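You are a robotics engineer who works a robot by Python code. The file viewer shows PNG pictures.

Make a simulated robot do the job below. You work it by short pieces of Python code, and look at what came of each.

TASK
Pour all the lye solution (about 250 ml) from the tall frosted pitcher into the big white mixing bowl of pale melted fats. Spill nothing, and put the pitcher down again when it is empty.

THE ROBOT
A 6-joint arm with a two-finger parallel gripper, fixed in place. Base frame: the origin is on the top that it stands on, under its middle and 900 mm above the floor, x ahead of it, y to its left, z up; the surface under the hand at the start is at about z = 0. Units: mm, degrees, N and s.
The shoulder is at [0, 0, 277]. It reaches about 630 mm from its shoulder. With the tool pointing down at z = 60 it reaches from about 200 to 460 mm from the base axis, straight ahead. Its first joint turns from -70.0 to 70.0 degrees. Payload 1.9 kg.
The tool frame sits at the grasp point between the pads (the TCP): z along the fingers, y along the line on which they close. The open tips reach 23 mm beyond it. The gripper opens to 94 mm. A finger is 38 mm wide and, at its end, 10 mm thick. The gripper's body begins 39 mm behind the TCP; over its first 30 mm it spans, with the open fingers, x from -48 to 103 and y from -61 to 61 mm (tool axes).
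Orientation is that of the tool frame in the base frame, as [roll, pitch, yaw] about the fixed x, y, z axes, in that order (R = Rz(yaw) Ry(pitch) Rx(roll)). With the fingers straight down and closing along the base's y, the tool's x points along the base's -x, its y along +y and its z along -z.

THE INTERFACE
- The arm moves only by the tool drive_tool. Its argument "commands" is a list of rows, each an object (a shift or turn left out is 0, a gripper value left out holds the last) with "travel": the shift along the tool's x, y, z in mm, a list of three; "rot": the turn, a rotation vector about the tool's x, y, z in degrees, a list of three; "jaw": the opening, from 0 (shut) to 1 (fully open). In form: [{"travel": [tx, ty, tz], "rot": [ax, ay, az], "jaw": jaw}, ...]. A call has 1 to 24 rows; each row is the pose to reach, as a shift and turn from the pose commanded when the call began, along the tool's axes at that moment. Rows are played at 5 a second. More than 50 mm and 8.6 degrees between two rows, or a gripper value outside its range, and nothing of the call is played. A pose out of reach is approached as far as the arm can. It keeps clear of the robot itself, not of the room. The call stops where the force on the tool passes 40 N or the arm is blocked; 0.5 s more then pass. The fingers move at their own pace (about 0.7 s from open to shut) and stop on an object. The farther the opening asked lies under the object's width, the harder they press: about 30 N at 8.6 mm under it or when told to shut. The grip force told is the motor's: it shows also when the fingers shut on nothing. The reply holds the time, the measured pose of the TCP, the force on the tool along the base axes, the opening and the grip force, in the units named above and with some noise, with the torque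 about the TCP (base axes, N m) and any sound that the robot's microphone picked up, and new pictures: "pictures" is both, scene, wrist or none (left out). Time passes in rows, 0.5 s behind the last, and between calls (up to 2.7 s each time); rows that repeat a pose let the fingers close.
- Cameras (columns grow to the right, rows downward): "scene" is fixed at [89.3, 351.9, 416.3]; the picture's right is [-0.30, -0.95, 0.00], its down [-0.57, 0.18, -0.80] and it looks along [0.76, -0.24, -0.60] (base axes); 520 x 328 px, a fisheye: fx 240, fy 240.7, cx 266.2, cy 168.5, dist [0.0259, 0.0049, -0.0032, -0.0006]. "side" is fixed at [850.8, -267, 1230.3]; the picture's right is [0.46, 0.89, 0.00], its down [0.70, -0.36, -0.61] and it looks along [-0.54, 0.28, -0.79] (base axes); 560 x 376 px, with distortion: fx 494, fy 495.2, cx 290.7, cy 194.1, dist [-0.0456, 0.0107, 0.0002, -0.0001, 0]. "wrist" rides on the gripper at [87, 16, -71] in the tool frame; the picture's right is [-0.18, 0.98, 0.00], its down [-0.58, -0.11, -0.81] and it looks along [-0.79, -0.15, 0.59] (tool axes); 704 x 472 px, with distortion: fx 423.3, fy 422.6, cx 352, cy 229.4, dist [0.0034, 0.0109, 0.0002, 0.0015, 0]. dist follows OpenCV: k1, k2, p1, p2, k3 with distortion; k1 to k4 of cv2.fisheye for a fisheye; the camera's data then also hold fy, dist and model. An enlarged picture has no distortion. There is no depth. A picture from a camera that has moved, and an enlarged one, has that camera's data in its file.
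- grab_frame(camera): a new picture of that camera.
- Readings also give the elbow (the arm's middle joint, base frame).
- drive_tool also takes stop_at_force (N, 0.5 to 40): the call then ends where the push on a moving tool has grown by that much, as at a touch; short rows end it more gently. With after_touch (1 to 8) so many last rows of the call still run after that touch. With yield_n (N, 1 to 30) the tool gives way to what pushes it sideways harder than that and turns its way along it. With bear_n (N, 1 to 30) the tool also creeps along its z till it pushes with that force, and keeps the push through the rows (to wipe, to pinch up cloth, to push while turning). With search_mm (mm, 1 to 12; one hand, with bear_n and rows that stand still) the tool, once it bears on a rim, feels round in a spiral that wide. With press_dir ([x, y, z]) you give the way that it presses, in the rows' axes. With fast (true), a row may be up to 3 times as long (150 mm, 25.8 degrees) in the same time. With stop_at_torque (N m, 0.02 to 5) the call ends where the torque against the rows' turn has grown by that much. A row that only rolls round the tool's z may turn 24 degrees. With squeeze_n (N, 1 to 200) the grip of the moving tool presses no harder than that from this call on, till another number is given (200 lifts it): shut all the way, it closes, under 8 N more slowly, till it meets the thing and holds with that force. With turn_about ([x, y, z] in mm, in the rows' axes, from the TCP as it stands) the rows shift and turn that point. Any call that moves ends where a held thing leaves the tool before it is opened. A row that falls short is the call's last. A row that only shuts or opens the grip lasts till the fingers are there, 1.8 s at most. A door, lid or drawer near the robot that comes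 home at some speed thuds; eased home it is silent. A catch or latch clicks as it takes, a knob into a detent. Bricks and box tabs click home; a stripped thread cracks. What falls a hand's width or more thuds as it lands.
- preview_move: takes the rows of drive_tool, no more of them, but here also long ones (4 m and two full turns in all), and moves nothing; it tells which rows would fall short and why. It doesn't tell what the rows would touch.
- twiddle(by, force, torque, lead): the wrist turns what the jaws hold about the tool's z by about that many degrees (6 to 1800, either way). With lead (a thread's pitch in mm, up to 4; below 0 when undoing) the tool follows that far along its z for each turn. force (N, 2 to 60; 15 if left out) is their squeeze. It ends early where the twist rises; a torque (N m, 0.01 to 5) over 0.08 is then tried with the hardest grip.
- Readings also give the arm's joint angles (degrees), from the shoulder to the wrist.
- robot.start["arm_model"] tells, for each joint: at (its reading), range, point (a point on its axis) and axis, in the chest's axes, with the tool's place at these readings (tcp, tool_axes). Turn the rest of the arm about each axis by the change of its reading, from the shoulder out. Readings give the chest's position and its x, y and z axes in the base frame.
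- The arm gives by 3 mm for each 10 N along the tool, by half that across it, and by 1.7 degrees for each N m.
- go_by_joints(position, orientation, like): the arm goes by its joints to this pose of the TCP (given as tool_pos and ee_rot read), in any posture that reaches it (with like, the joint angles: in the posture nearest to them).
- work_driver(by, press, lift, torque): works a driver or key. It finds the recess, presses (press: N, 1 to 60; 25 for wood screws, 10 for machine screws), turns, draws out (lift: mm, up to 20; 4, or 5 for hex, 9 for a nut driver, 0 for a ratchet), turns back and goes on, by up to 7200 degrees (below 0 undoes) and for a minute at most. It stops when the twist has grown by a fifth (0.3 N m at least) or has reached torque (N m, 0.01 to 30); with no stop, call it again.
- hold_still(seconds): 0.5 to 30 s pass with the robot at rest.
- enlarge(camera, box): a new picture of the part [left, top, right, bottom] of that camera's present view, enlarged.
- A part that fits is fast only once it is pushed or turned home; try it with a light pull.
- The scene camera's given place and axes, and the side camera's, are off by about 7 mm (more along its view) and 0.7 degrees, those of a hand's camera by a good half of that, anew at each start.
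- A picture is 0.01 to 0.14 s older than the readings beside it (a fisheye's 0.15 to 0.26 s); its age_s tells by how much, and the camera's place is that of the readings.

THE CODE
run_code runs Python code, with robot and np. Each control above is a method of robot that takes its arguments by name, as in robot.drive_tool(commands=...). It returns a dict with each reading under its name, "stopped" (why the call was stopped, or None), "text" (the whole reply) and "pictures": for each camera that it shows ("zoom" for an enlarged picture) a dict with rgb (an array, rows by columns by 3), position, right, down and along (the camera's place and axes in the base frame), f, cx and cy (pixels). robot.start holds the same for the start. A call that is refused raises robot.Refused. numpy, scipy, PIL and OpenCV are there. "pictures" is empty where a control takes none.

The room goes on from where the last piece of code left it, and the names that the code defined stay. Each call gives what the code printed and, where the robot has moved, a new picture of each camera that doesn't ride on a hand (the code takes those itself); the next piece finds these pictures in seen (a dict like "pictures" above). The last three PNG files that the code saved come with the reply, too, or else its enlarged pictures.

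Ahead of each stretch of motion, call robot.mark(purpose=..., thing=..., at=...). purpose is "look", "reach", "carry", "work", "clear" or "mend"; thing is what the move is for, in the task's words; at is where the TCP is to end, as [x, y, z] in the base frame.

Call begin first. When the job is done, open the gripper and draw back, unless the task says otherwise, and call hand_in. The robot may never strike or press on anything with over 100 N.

Request:
begin()

```text
The code runs in /workdir/runs/start0.
t: 0.0
tool_pos: [227.0, 158.0, 367.8]
ee_rot: [179.9, 0.0, 180.0]
ft_force: [-0.1, 0.7, -0.5]
torque: [0.03, 0.02, 0.03]
opening: 94.0
gripper_force: 0.0
joint angles: [-34.8, 10.8, 0.0, 83.3, -32.4, 103.7, 2.4]
elbow: [60.5, 41.0, 525.2]
chest position: [-0.6, -0.2, 276.7]
chest axes: [[1.0, 0.0, 0.0], [0.0, 1.0, 0.0], [0.0, 0.0, 1.0]]
at 0 s; pictures: scene, side
```

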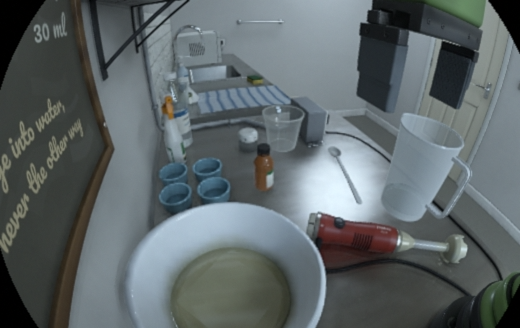

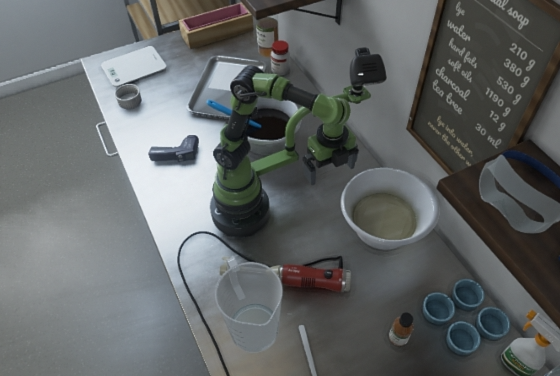

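```python
import json, pprint
print({k:v for k,v in robot.start.items() if k!='pictures'})
for k,p in robot.start['pictures'].items():
    print(k,{a:b for a,b in p.items() if a!='rgb'})
from PIL import Image
def save(p,name): Image.fromarray(np.asarray(p['rgb']).astype(np.uint8)).save(name)
r=robot.enlarge(camera='scene',box=[360,95,500,235]); z1=r['pictures']['zoom']; save(z1,'z1.png'); print({a:b for a,b in z1.items() if a!='rgb'}, z1['rgb'].shape)
r=robot.enlarge(camera='side',box=[190,240,320,370]); z2=r['pictures']['zoom']; save(z2,'z2.png'); print({a:b for a,b in z2.items() if a!='rgb'}, z2['rgb'].shape)
r=robot.grab_frame(camera='wrist'); w0=r['pictures']['wrist']; save(w0,'w0.png'); print({a:b for a,b in w0.items() if a!='rgb'})
```

```text
{'stopped': None, 'text': 't: 0.0\ntool_pos: [227.0, 158.0, 367.8]\nee_rot: [179.9, 0.0, 180.0]\nft_force: [-0.1, 0.7, -0.5]\ntorque: [0.03, 0.02, 0.03]\nopening: 94.0\ngripper_force: 0.0\njoint angles: [-34.8, 10.8, 0.0, 83.3, -32.4, 103.7, 2.4]\nelbow: [60.5, 41.0, 525.2]\nchest position: [-0.6, -0.2, 276.7]\nchest axes: [[1.0, 0.0, 0.0], [0.0, 1.0, 0.0], [0.0, 0.0, 1.0]]', 't': 0.0, 'tool_pos': [227.0, 158.0, 367.8], 'ee_rot': [179.9, 0.0, 180.0], 'ft_force': [-0.1, 0.7, -0.5], 'torque': [0.03, 0.02, 0.03], 'opening': 94.0, 'gripper_force': 0.0, 'joint angles': [-34.8, 10.8, 0.0, 83.3, -32.4, 103.7, 2.4], 'elbow': [60.5, 41.0, 525.2], 'chest position': [-0.6, -0.2, 276.7], 'chest axes': [[1.0, 0.0, 0.0], [0.0, 1.0, 0.0], [0.0, 0.0, 1.0]], 'arm_model': {'at': [-34.83, 10.84, 0.0, 83.27, -32.37, 103.67, 2.36], 'range': [[-68.0, 68.0], [-84.0, 118.0], [0.0, 0.0], [2.0, 147.0], [-164.0, 164.0], [-164.0, 164.0], [-172.0, 172.0]], 'point': [[0.0, 0.0, -107.0], [0.0, 0.0, 0.0], [11.9, 8.3, 75.9], [59.4, 41.3, 248.4], [113.8, 79.2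, 268.1], [226.5, 157.6, 258.2], [226.5, 157.8, 198.2]], 'axis': [[0.0, 0.0, -1.0], [-0.5712, 0.8208, 0.0], [0.0, 0.0, 0.0], [-0.5712, 0.8208, 0.0], [0.8187, 0.5697, -0.0716], [-0.0355, 0.8663, -0.4982], [0.0, 0.0023, -1.0]], 'slides': [False, False, False, False, False, False, False], 'tcp': [226.5, 158.0, 91.2], 'tool_axes': [[-1.0, 0.0002, 0.0], [0.0002, 1.0, 0.0023], [0.0, 0.0023, -1.0]]}}
scene {'position': array([ 89.3, 351.9, 416.3]), 'right': array([-0.3005, -0.9538,  0.    ]), 'down': array([-0.5702,  0.1796, -0.8016]), 'along': array([ 0.7646, -0.2409, -0.5978]), 'f': 240.0, 'cx': 266.2, 'cy': 168.5, 'fy': 240.7, 'dist': array([ 0.0259,  0.0049, -0.0032, -0.0006]), 'model': 'fisheye', 'age_s': 0.192}
wrist {'position': array([139.4, 175.5, 440. ]), 'right': array([0.1857, 0.9826, 0.0023]), 'down': array([ 0.5816, -0.1118,  0.8058]), 'along': array([ 0.792 , -0.1483, -0.5922]), 'f': 423.3, 'cx': 352.0, 'cy': 229.4, 'fy': 422.6, 'dist': array([0.0034, 0.0109, 0.0002, 0.0015, 0.    ]), 'model': 'radial', 'age_s': 0.077}
side {'position': array([ 850.8, -267. , 1230.3]), 'right': array([0.4589, 0.8885, 0.    ]), 'down': array([ 0.7029, -0.3631, -0.6116]), 'along': array([-0.5434,  0.2807, -0.7911]), 'f': 494.0, 'cx': 290.7, 'cy': 194.1, 'fy': 495.2, 'dist': array([-0.0456,  0.0107,  0.0002, -0.0001,  0.    ]), 'model': 'radial', 'age_s': 0.08}
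{'position': array([ 89.3, 351.9, 416.3]), 'right': array([-0.3005, -0.9538,  0.    ]), 'down': array([-0.5702,  0.1796, -0.8016]), 'along': array([ 0.7646, -0.2409, -0.5978]), 'f': 491.7, 'cx': -202.0, 'cy': 271.6, 'age_s': 0.192} (520, 520, 3)
{'position': array([ 850.8, -267. , 1230.3]), 'right': array([0.4589, 0.8885, 0.    ]), 'down': array([ 0.7029, -0.3631, -0.6116]), 'along': array([-0.5434,  0.2807, -0.7911]), 'f': 1416.8, 'cx': 383.1, 'cy': -131.6, 'age_s': 0.08} (375, 560, 3)
{'position': array([139.4, 175.5, 440. ]), 'right': array([0.1857, 0.9826, 0.0023]), 'down': array([ 0.5816, -0.1118,  0.8058]), 'along': array([ 0.792 , -0.1483, -0.5922]), 'f': 423.3, 'cx': 352.0, 'cy': 229.4, 'fy': 422.6, 'dist': array([0.0034, 0.0109, 0.0002, 0.0015, 0.    ]), 'model': 'radial', 'age_s': 0.077}
at 0 s; pictures: z1.png, z2.png, w0.png
```

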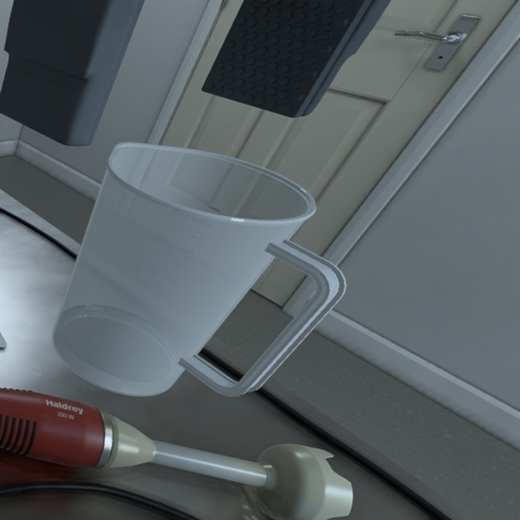

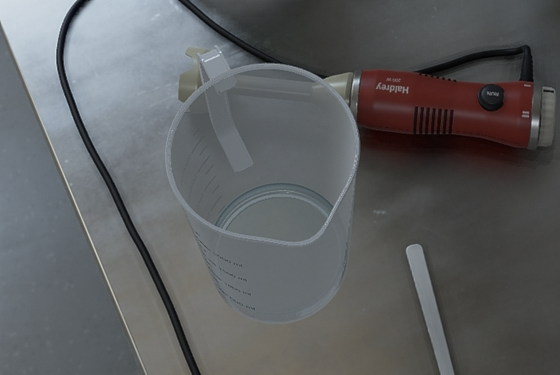

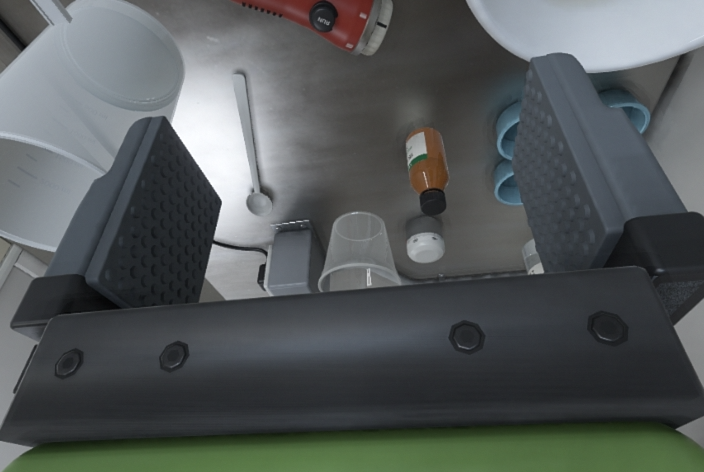

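```python
import cv2
def proj(p,P):
    P=np.atleast_2d(np.asarray(P,float))-p['position']
    x=P@p['right'];y=P@p['down'];z=P@p['along']
    a=x/z;b=y/z
    f=p['f'];fy=p.get('fy',f)
    if p.get('model')=='fisheye':
        r=np.hypot(x,y);th=np.arctan2(r,z);k=p['dist']
        td=th*(1+k[0]*th**2+k[1]*th**4+k[2]*th**6+k[3]*th**8)
        a=x/r*td;b=y/r*td
    elif 'dist' in p:
        k1,k2,p1,p2,k3=p['dist'];r2=a*a+b*b;s=1+k1*r2+k2*r2**2+k3*r2**3
        a,b=a*s+2*p1*a*b+p2*(r2+2*a*a),b*s+p1*(r2+2*b*b)+2*p2*a*b
    return np.stack([f*a+p['cx'],fy*b+p['cy']],1)
def ray(p,u,v):
    f=p['f'];fy=p.get('fy',f)
    if 'dist' in p:
        K=np.array([[f,0,p['cx']],[0,fy,p['cy']],[0,0,1.]]);pt=np.array([[[u,v]]],float)
        if p.get('model')=='fisheye': a,b=cv2.fisheye.undistortPoints(pt,K,np.array(p['dist'],float))[0,0]
        else: a,b=cv2.undistortPoints(pt,K,np.array(p['dist'],float))[0,0]
    else: a=(u-p['cx'])/f;b=(v-p['cy'])/fy
    d=a*p['right']+b*p['down']+p['along'];return d/np.linalg.norm(d)
def onz(p,u,v,z):
    d=ray(p,u,v);return p['position']+d*(z-p['position'][2])/d[2]
def tri(obs):
    A=np.zeros((3,3));b=np.zeros(3)
    for p,u,v in obs:
        d=ray(p,u,v);M=np.eye(3)-np.outer(d,d);A+=M;b+=M@p['position']
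    X=np.linalg.solve(A,b)
    return X,[np.linalg.norm(np.cross(X-p['position'],ray(p,u,v))) for p,u,v in obs]
def big(p,name,s=2,box=None):
    im=Image.fromarray(np.asarray(p['rgb']).astype(np.uint8))
    if box: im=im.crop(box)
    im.resize((int(im.width*s),int(im.height*s)),Image.LANCZOS).save(name)
S0=robot.start['pictures']['scene'];D0=robot.start['pictures']['side']
z3=robot.enlarge(camera='side',box=[325,150,455,265])['pictures']['zoom']; print({a:b for a,b in z3.items() if a!='rgb'}, z3['rgb'].shape)
big(z1,'a.png');big(z2,'b.png');big(z3,'c.png')
```

```text
{'position': array([ 850.8, -267. , 1230.3]), 'right': array([0.4589, 0.8885, 0.    ]), 'down': array([ 0.7029, -0.3631, -0.6116]), 'along': array([-0.5434,  0.2807, -0.7911]), 'f': 1607.9, 'cx': -44.9, 'cy': 143.9, 'age_s': 0.08} (375, 560, 3)
at 0 s; pictures: a.png, b.png, c.png
```

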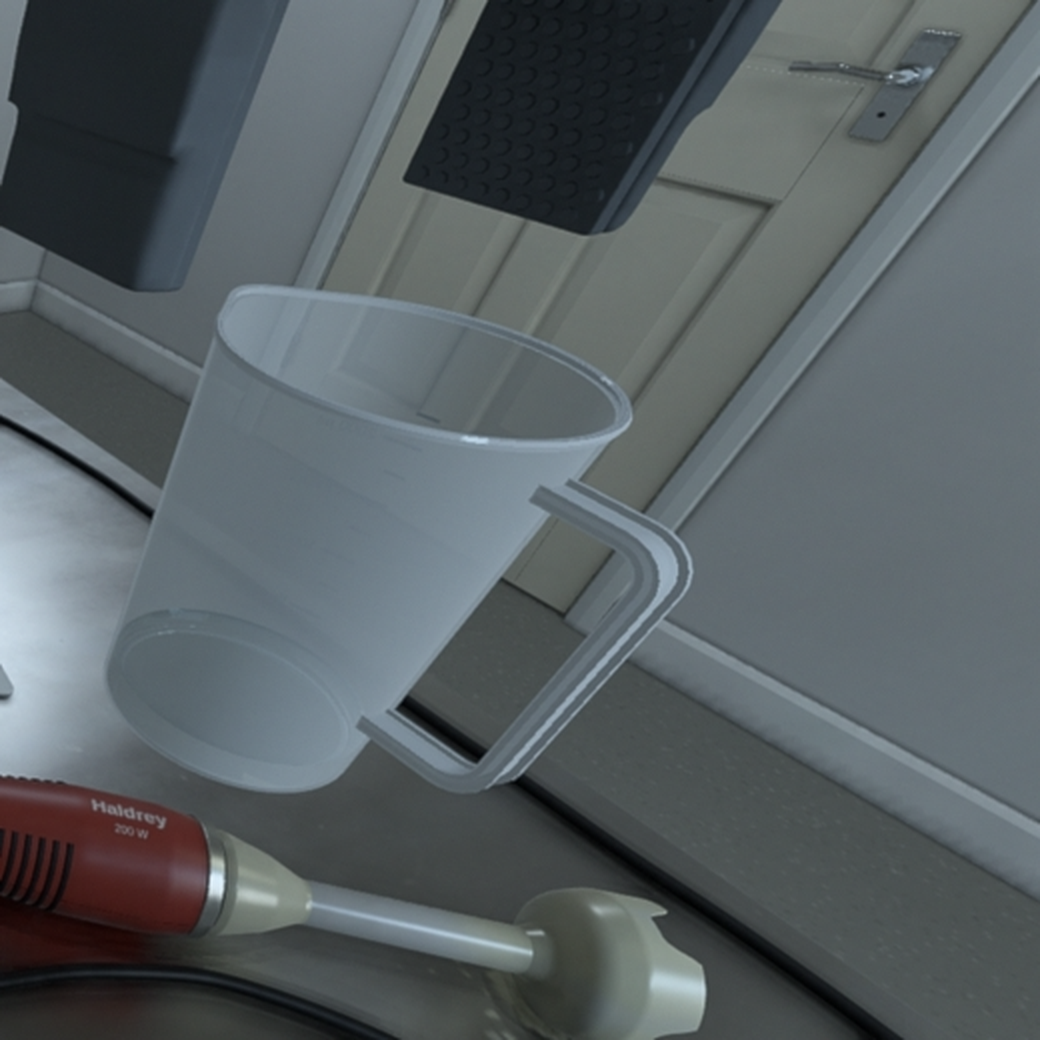

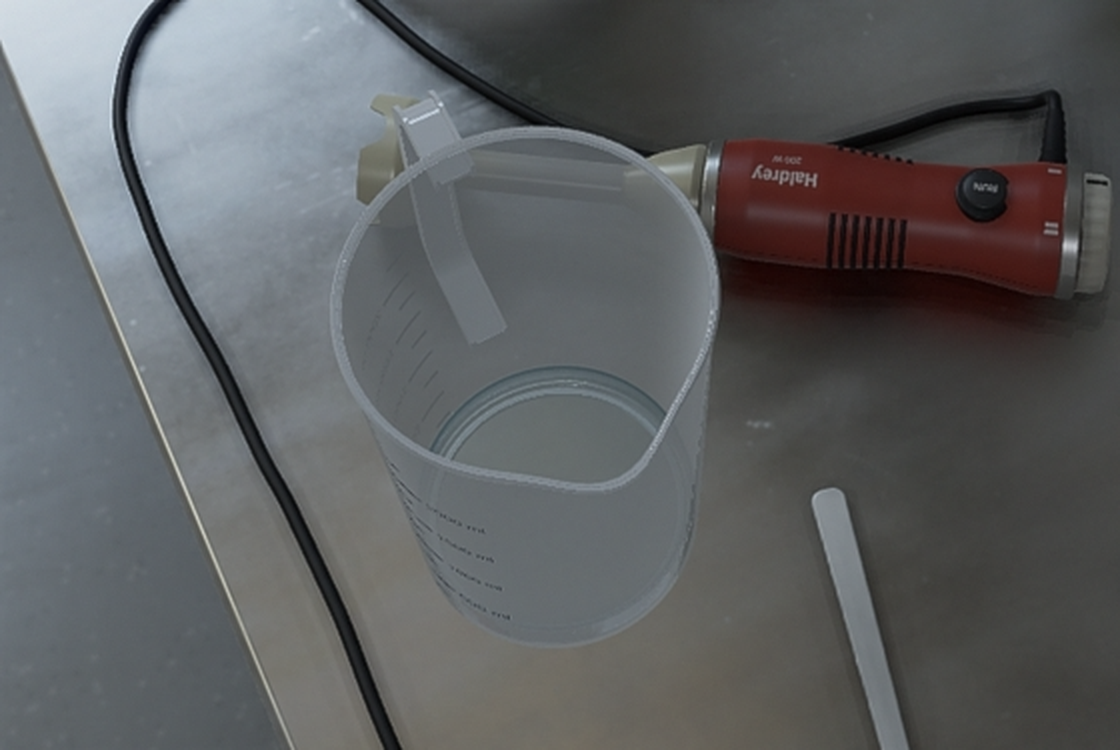

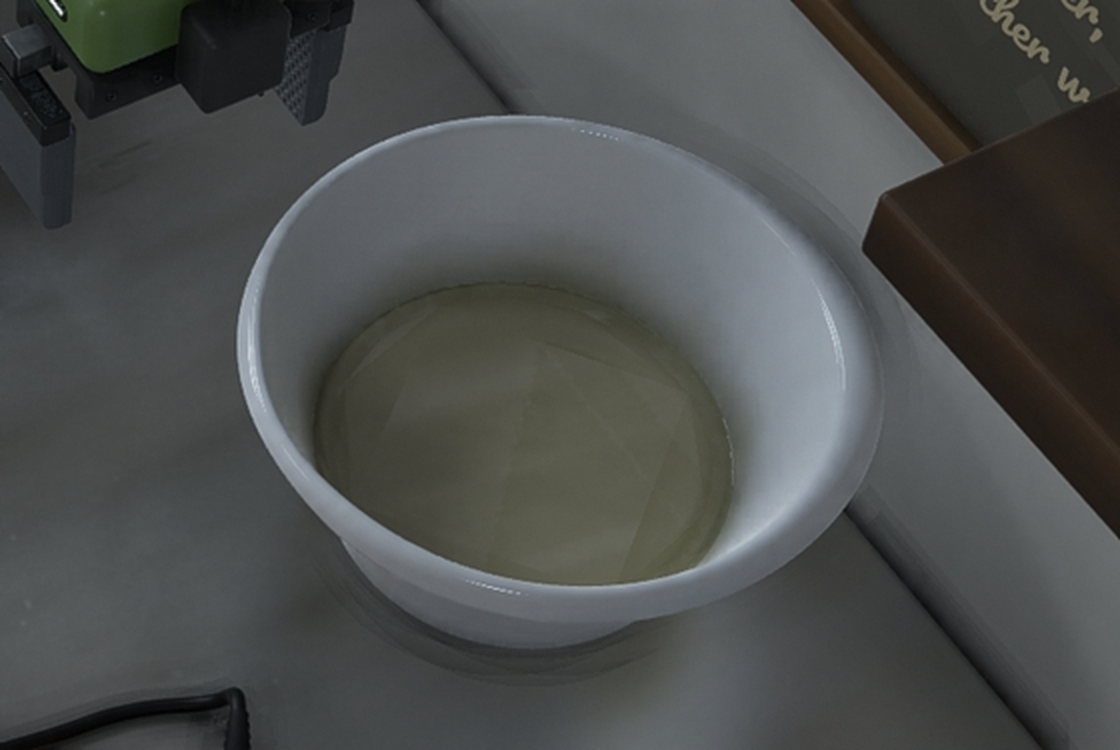

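```python
from scipy.optimize import least_squares
def h(pts,s=2): return [((u+.5)/s-.5,(v+.5)/s-.5) for u,v in pts]
def circ(c,r,n=720):
    t=np.linspace(0,2*np.pi,n);return np.stack([c[0]+r*np.cos(t),c[1]+r*np.sin(t),np.full(n,c[2])],1)
def fitc(obs,x0,zfix=None):
    def res(x):
        c=[x[0],x[1],x[2] if zfix is None else zfix];o=[]
        for p,pts in obs:
            for u,v in pts:
                P=onz(p,u,v,c[2]); rr=P[:2]-c[:2]; n=np.linalg.norm(rr)
                Q=np.array([*(c[:2]+rr/n*x[3]),c[2]]); T=np.array([-rr[1],rr[0],0])/n
                d=ray(p,u,v); N=np.cross(d,T);N/=np.linalg.norm(N)
                o.append((P-Q)@N)
        return o
    s=least_squares(res,x0);return s.x.round(1),np.abs(s.fun).max().round(1),np.std(s.fun).round(2)
r1=h([(232,358),(280,394),(350,422),(420,439),(500,448),(570,444),(620,432),(633,415),(620,388),(580,359),(500,327),(420,306)])
r2=h([(331,320),(345,245),(385,185),(450,143),(530,126),(610,138),(670,180),(708,240),(720,300),(345,375),(385,430),(440,463)])
print('rim',fitc([(z1,r1),(z2,r2)],[350,-80,200,65]))
b1=h([(105,675),(120,720),(170,765),(230,788),(290,793),(335,778)]);b2=h([(470,622),(510,642),(560,648),(610,636),(660,603)])
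print('base',fitc([(z1,b1),(z2,b2)],[350,-80,0,55]),fitc([(z1,b1),(z2,b2)],[350,-80,0,55],0))
print('spout',tri([(z1,*h([(240,287)])[0]),(z2,*h([(612,489)])[0])]))
for n,a,b in [('h top attach L',(532,497),(470,172)),('h top attach R',(570,482),(438,184)),('low L',(358,722),(507,330)),('low R',(392,710),(472,345))]:
    print(n,tri([(z1,*h([a])[0]),(z2,*h([b])[0])]))
z4=robot.enlarge(camera='scene',box=[115,190,340,328])['pictures']['zoom']; print({a:b for a,b in z4.items() if a!='rgb'}, z4['rgb'].shape)
big(z4,'a.png');big(S0,'b.png',2.5);big(D0,'c.png',2.5)
```

```text
rim (array([ 336.9, -113.1,  184.8,   78.7]), np.float64(37.2), np.float64(16.85))
base (array([ 360.2, -114.2,   -2.3,   61.1]), np.float64(3.1), np.float64(1.96)) (array([ 359.8, -113.6,    0. ,   62.1]), np.float64(3.3), np.float64(2.01))
spout (array([ 450.93999866, -118.69086593,  218.96158085]), [np.float64(6.645343838910139), np.float64(6.6453438389101755)])
h top attach L (array([ 288.13274653, -110.91405324,  194.46229128]), [np.float64(3.5132140245776737), np.float64(3.513214024577459)])
h top attach R (array([ 288.18001695, -126.14000882,  198.75564545]), [np.float64(2.0740546370704425), np.float64(2.0740546370702995)])
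low L (array([ 294.21529237, -107.98381726,   57.6907445 ]), [np.float64(3.121996667477108), np.float64(3.121996667477136)])
low R (array([ 294.17231472, -125.96575486,   60.85877612]), [np.float64(1.9428984196244277), np.float64(1.9428984196243415)])
{'position': array([ 89.3, 351.9, 416.3]), 'right': array([-0.3005, -0.9538,  0.    ]), 'down': array([-0.5702,  0.1796, -0.8016]), 'along': array([ 0.7646, -0.2409, -0.5978]), 'f': 423.3, 'cx': 363.4, 'cy': 49.5, 'age_s': 0.192} (520, 520, 3)
at 0 s; pictures: a.png, b.png, c.png
```

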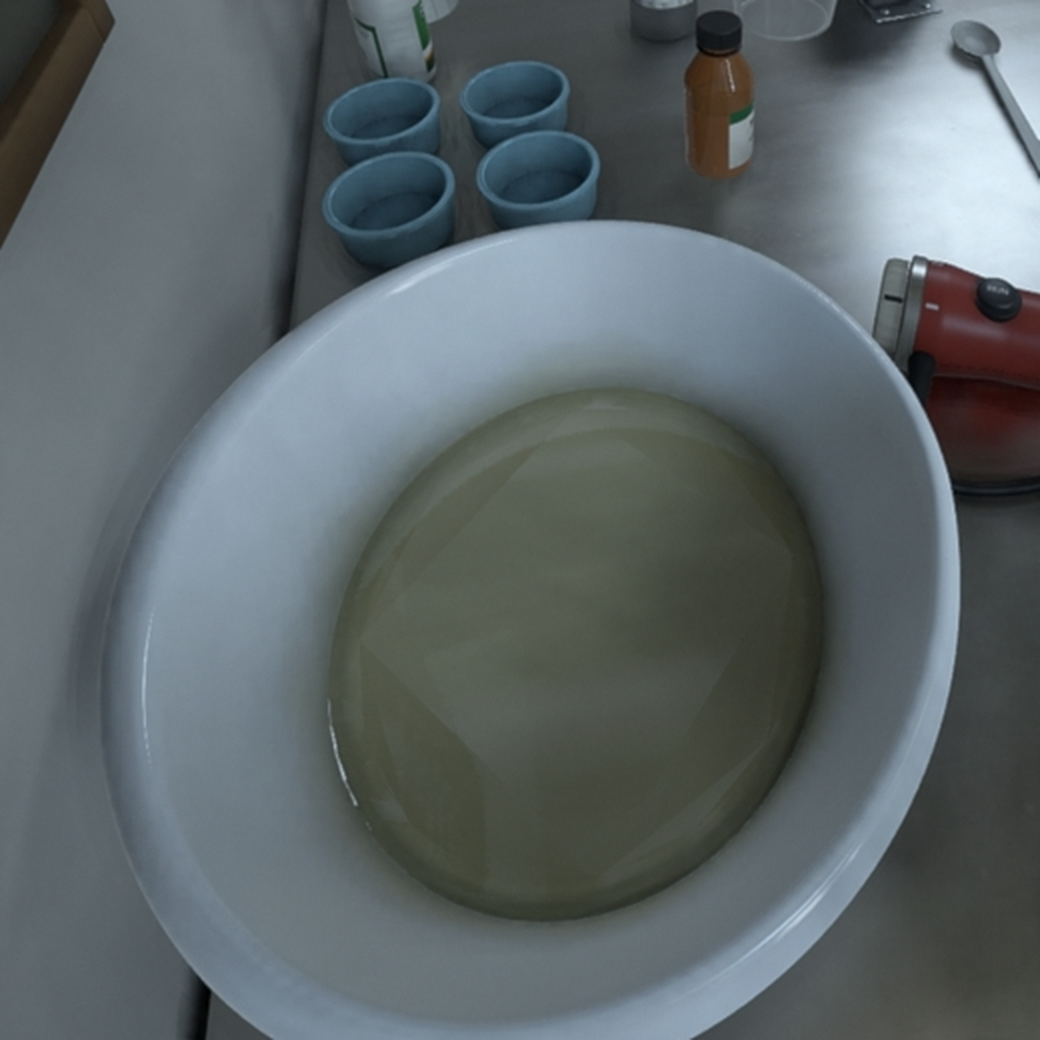

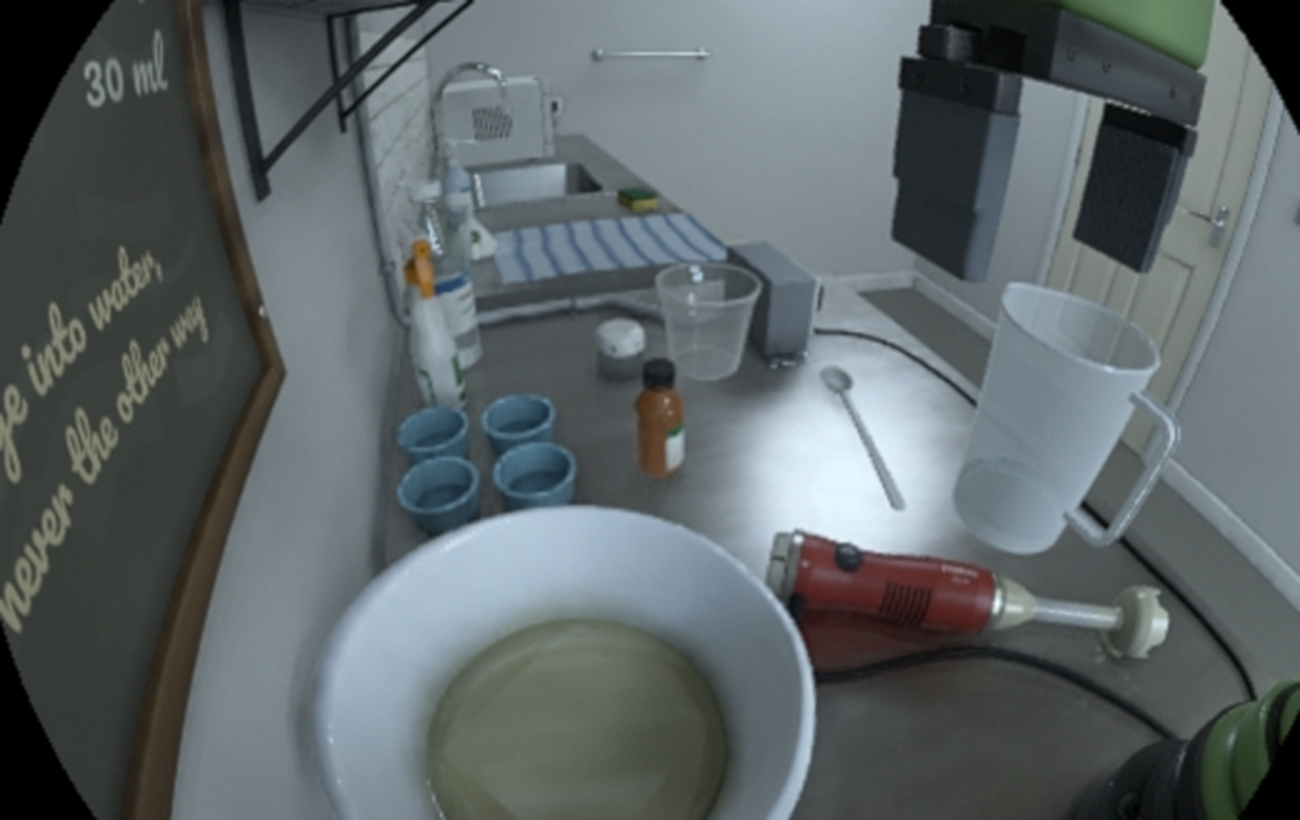

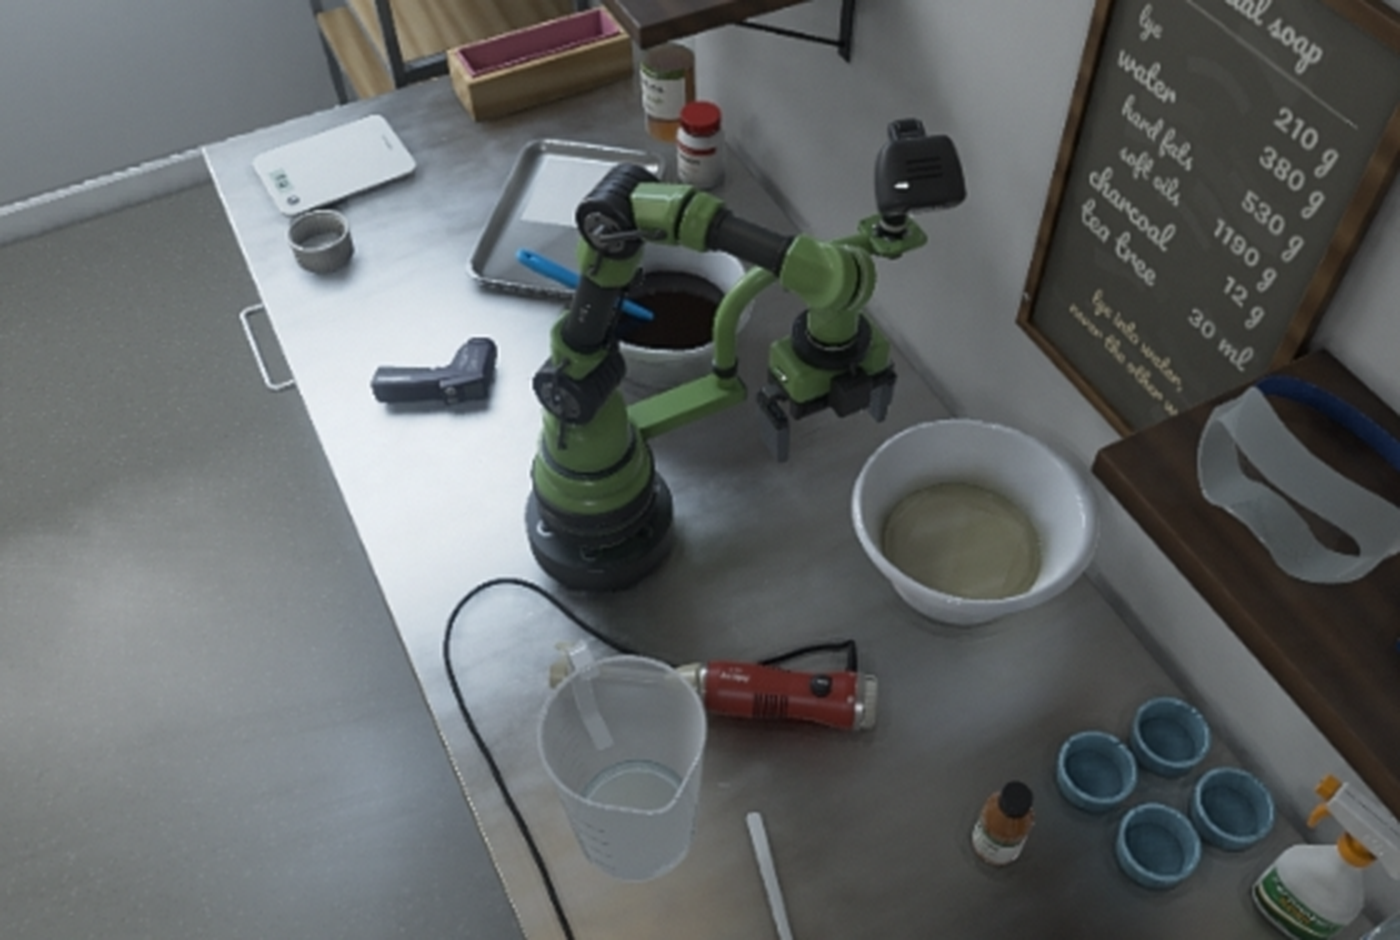

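```python
def fitc(obs,x0,zfix=None):
    def res(x):
        c=[x[0],x[1],x[2] if zfix is None else zfix];o=[]
        C=circ(c,x[3],3000)
        for p,pts in obs:
            uv=proj(p,C);sc=np.linalg.norm(np.array(c)-p['position'])/p['f']
            ctr=uv.mean(0);cnt=uv.astype(np.float32)
            for u,v in pts:
                o.append(cv2.pointPolygonTest(cnt,(float(u),float(v)),True)*sc)
        return o
    s=least_squares(res,x0,diff_step=None,x_scale=10,jac=lambda x:np.array([(np.array(res(x+e*.2))-np.array(res(x-e*.2)))/.4 for e in np.eye(4)]).T);return s.x.round(1),np.abs(s.fun).max().round(1),np.std(s.fun).round(2)
print('rim',fitc([(z1,r1),(z2,r2)],[360,-114,220,75]))
print('base',fitc([(z1,b1),(z2,b2)],[350,-110,0,55]))
w3=h([(237,340),(255,260),(310,185),(400,133),(520,114),(640,133),(760,192),(850,290),(884,400),(860,490),(780,570),(680,610),(300,497)])
w4=h([(100,690),(125,550),(200,420),(330,305),(480,237),(620,220),(760,255),(870,335),(940,450),(960,580),(935,730),(860,885),(740,1005),(200,980),(125,840)])
print('bowl',fitc([(z3,w3),(z4,w4)],[250,290,130,130]))
l3=h([(315,430),(350,340),(420,295),(490,282),(600,300),(690,370),(732,450),(725,530)])
l4=h([(330,690),(370,550),(470,435),(610,388),(720,420),(800,510),(825,620),(780,770),(670,885),(540,920),(420,885),(355,800)])
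print('fat',fitc([(z3,l3),(z4,l4)],[250,290,50,90]))
print(proj(D0,[89.3,351.9,416.3])*2.5)
for n,(u,v) in {'wall':(1090,570),'wall2':(940,400),'wall3':(1230,745),'edge':(470,790),'edge2':(205,150)}.items(): print(n,onz(D0,u/2.5,v/2.5,0).round())
print('blender',tri([(D0,820/2.5,685/2.5),(S0,848/2.5,555/2.5)]))
```

```text
rim (array([ 361.4, -117.2,  218.3,   76. ]), np.float64(4.3), np.float64(2.52))
base (array([ 360.5, -113.8,   -2.2,   61.1]), np.float64(3.8), np.float64(2.29))
bowl (array([252.5, 359.4, 129.9, 135.8]), np.float64(8.9), np.float64(4.42))
fat (array([249.3, 358. ,  56.2,  93.2]), np.float64(8.4), np.float64(4.05))
[[927.08367002 222.62063013]]
wall [320. 498.   0.]
wall2 [  9. 488.   0.]
wall3 [576. 494.   0.]
edge [ 243. -260.    0.]
edge2 [-988. -266.    0.]
blender (array([332.6340577 , 117.80624281,  56.54789143]), [np.float64(4.483788515804464), np.float64(4.483788515804528)])
at 0 s; pictures: none, as the robot has not moved
```

```python
z5=robot.enlarge(camera='scene',box=[415,148,490,223])['pictures']['zoom']
z6=robot.enlarge(camera='side',box=[200,250,275,305])['pictures']['zoom']
z7=robot.enlarge(camera='wrist',box=[0,0,240,260])['pictures']['zoom']
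for z in (z5,z6,z7): print({a:b for a,b in z.items() if a!='rgb'}, z['rgb'].shape)
def bigc(p,name,s=2,lo=None,hi=None):
    a=np.asarray(p['rgb']).astype(float)
    lo=np.percentile(a,1) if lo is None else lo; hi=np.percentile(a,99.7) if hi is None else hi
    a=np.clip((a-lo)/(hi-lo)*255,0,255).astype(np.uint8)
    im=Image.fromarray(a);im.resize((int(im.width*s),int(im.height*s)),Image.LANCZOS).save(name)
bigc(z5,'a.png');bigc(z6,'b.png');bigc(z7,'c.png')
```

```text
{'position': array([ 89.3, 351.9, 416.3]), 'right': array([-0.3005, -0.9538,  0.    ]), 'down': array([-0.5702,  0.1796, -0.8016]), 'along': array([ 0.7646, -0.2409, -0.5978]), 'f': 842.7, 'cx': -595.1, 'cy': 174.4, 'age_s': 0.192} (520, 520, 3)
{'position': array([ 850.8, -267. , 1230.3]), 'right': array([0.4589, 0.8885, 0.    ]), 'down': array([ 0.7029, -0.3631, -0.6116]), 'along': array([-0.5434,  0.2807, -0.7911]), 'f': 3358.6, 'cx': 642.7, 'cy': -379.6, 'age_s': 0.08} (375, 560, 3)
{'position': array([139.4, 175.5, 440. ]), 'right': array([0.1857, 0.9826, 0.0023]), 'down': array([ 0.5816, -0.1118,  0.8058]), 'along': array([ 0.792 , -0.1483, -0.5922]), 'f': 771.0, 'cx': 661.4, 'cy': 417.7, 'age_s': 0.077} (474, 704, 3)
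at 0 s; pictures: a.png, b.png, c.png
```

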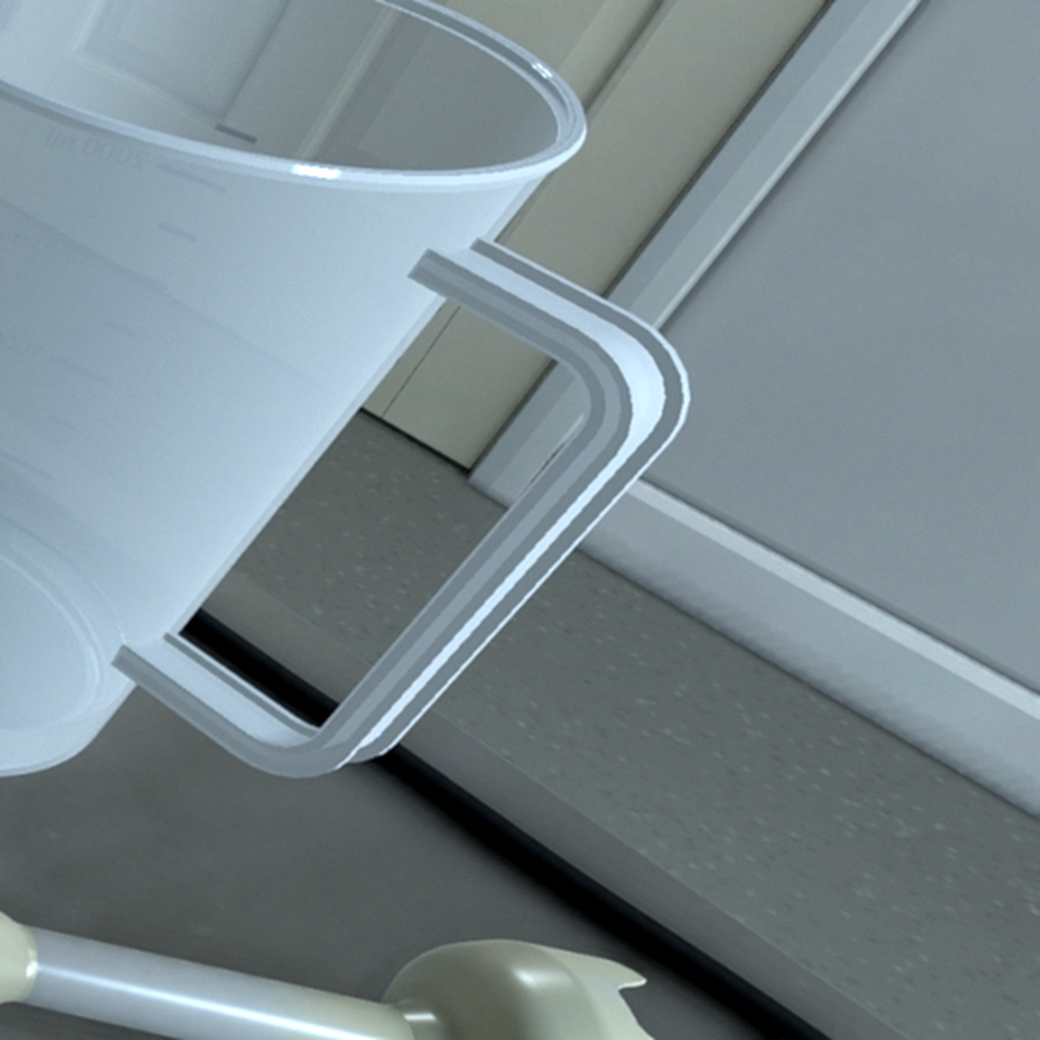

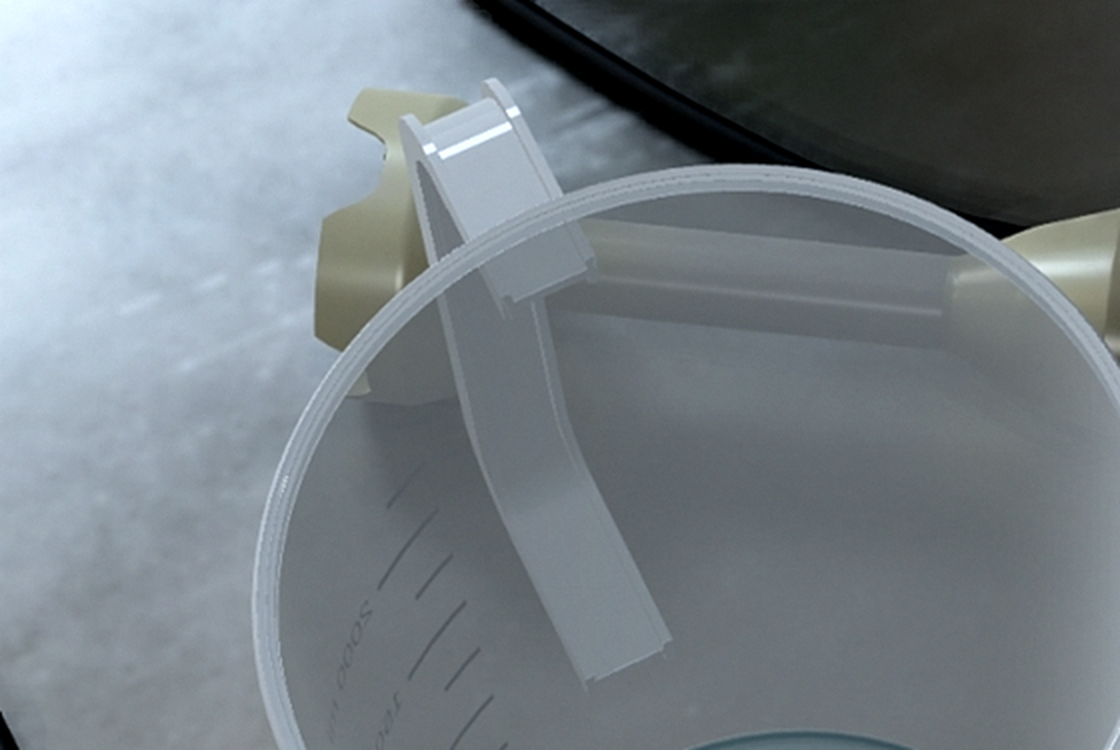

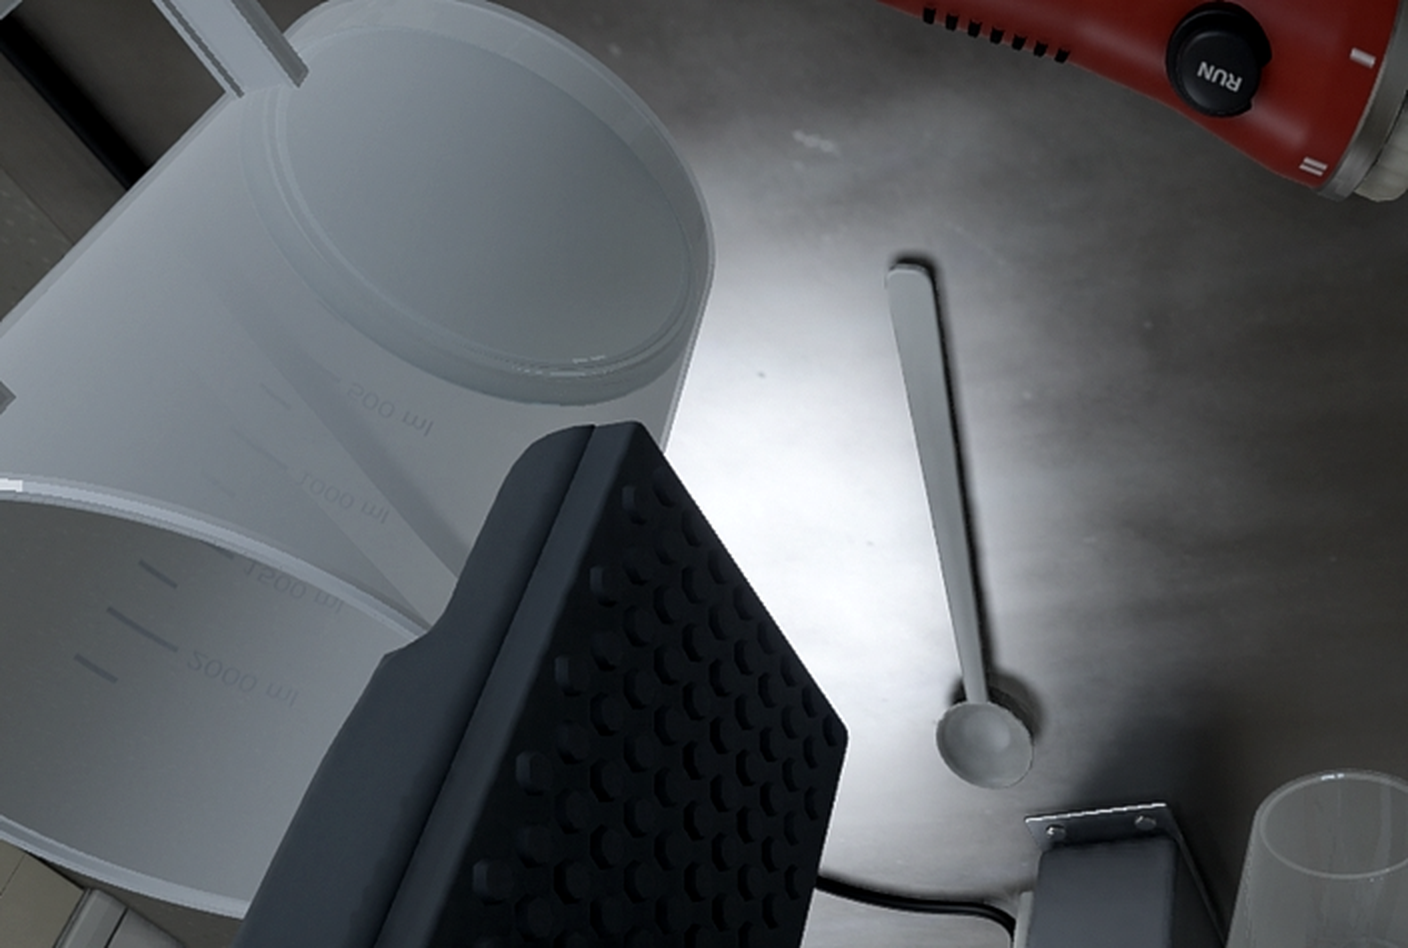

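```python
from scipy.spatial.transform import Rotation as Rot
am=robot.start['arm_model'];CH=np.array([0,0,277.])
JI=[0,1,3,4,5,6]
AT=np.array(am['at'])[JI];PT=np.array(am['point'])[JI]+CH;AX=np.array(am['axis'])[JI];AX/=np.linalg.norm(AX,axis=1)[:,None]
RG=np.array(am['range'])[JI]
T0=np.array(am['tcp'])+CH;R0=Rot.from_matrix(np.array(am['tool_axes']).T).as_matrix()
def fk(q,full=False):
    R=np.eye(3);t=np.zeros(3);pts=[]
    for i in range(6):
        pts.append(R@PT[i]+t)
        Ri=Rot.from_rotvec(AX[i]*np.radians(q[i]-AT[i])).as_matrix()
        t=R@(PT[i]-Ri@PT[i])+t;R=R@Ri
    if full: return R@T0+t,R@R0,np.array(pts)
    return R@T0+t,R@R0
def ik(p,R,q0):
    def res(q):
        a,b=fk(q);return np.r_[a-p,Rot.from_matrix(b@R.T).as_rotvec()*200]
    s=least_squares(res,np.clip(q0,RG[:,0]+.01,RG[:,1]-.01),bounds=(RG[:,0],RG[:,1]));return s.x,np.linalg.norm(s.fun)
print(fk(AT,True))
z8=robot.enlarge(camera='scene',box=[345,0,495,125])['pictures']['zoom']
z9=robot.enlarge(camera='side',box=[285,125,375,195])['pictures']['zoom']
z10=robot.enlarge(camera='side',box=[270,250,460,376])['pictures']['zoom']
for z in (z8,z9,z10): print({a:b for a,b in z.items() if a!='rgb'}, z['rgb'].shape)
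bigc(z8,'a.png');bigc(z9,'b.png');bigc(z10,'c.png')
```

```text
(array([226.5, 158. , 368.2]), array([[-9.99999980e-01,  1.99999467e-04,  2.29999081e-07],
       [ 1.99999467e-04,  9.99997335e-01,  2.29999387e-03],
       [ 2.29999081e-07,  2.29999387e-03, -9.99997355e-01]]), array([[  0. ,   0. , 170. ],
       [  0. ,   0. , 277. ],
       [ 59.4,  41.3, 525.4],
       [113.8,  79.2, 545.1],
       [226.5, 157.6, 535.2],
       [226.5, 157.8, 475.2]]))
{'position': array([ 89.3, 351.9, 416.3]), 'right': array([-0.3005, -0.9538,  0.    ]), 'down': array([-0.5702,  0.1796, -0.8016]), 'along': array([ 0.7646, -0.2409, -0.5978]), 'f': 265.9, 'cx': -50.5, 'cy': 570.2, 'age_s': 0.192} (520, 520, 3)
{'position': array([ 850.8, -267. , 1230.3]), 'right': array([0.4589, 0.8885, 0.    ]), 'down': array([ 0.7029, -0.3631, -0.6116]), 'along': array([-0.5434,  0.2807, -0.7911]), 'f': 2648.8, 'cx': 68.6, 'cy': 370.3, 'age_s': 0.08} (375, 560, 3)
{'position': array([ 850.8, -267. , 1230.3]), 'right': array([0.4589, 0.8885, 0.    ]), 'down': array([ 0.7029, -0.3631, -0.6116]), 'along': array([-0.5434,  0.2807, -0.7911]), 'f': 1441.0, 'cx': 60.6, 'cy': -161.3, 'age_s': 0.08} (375, 560, 3)
at 0 s; pictures: a.png, b.png, c.png
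```

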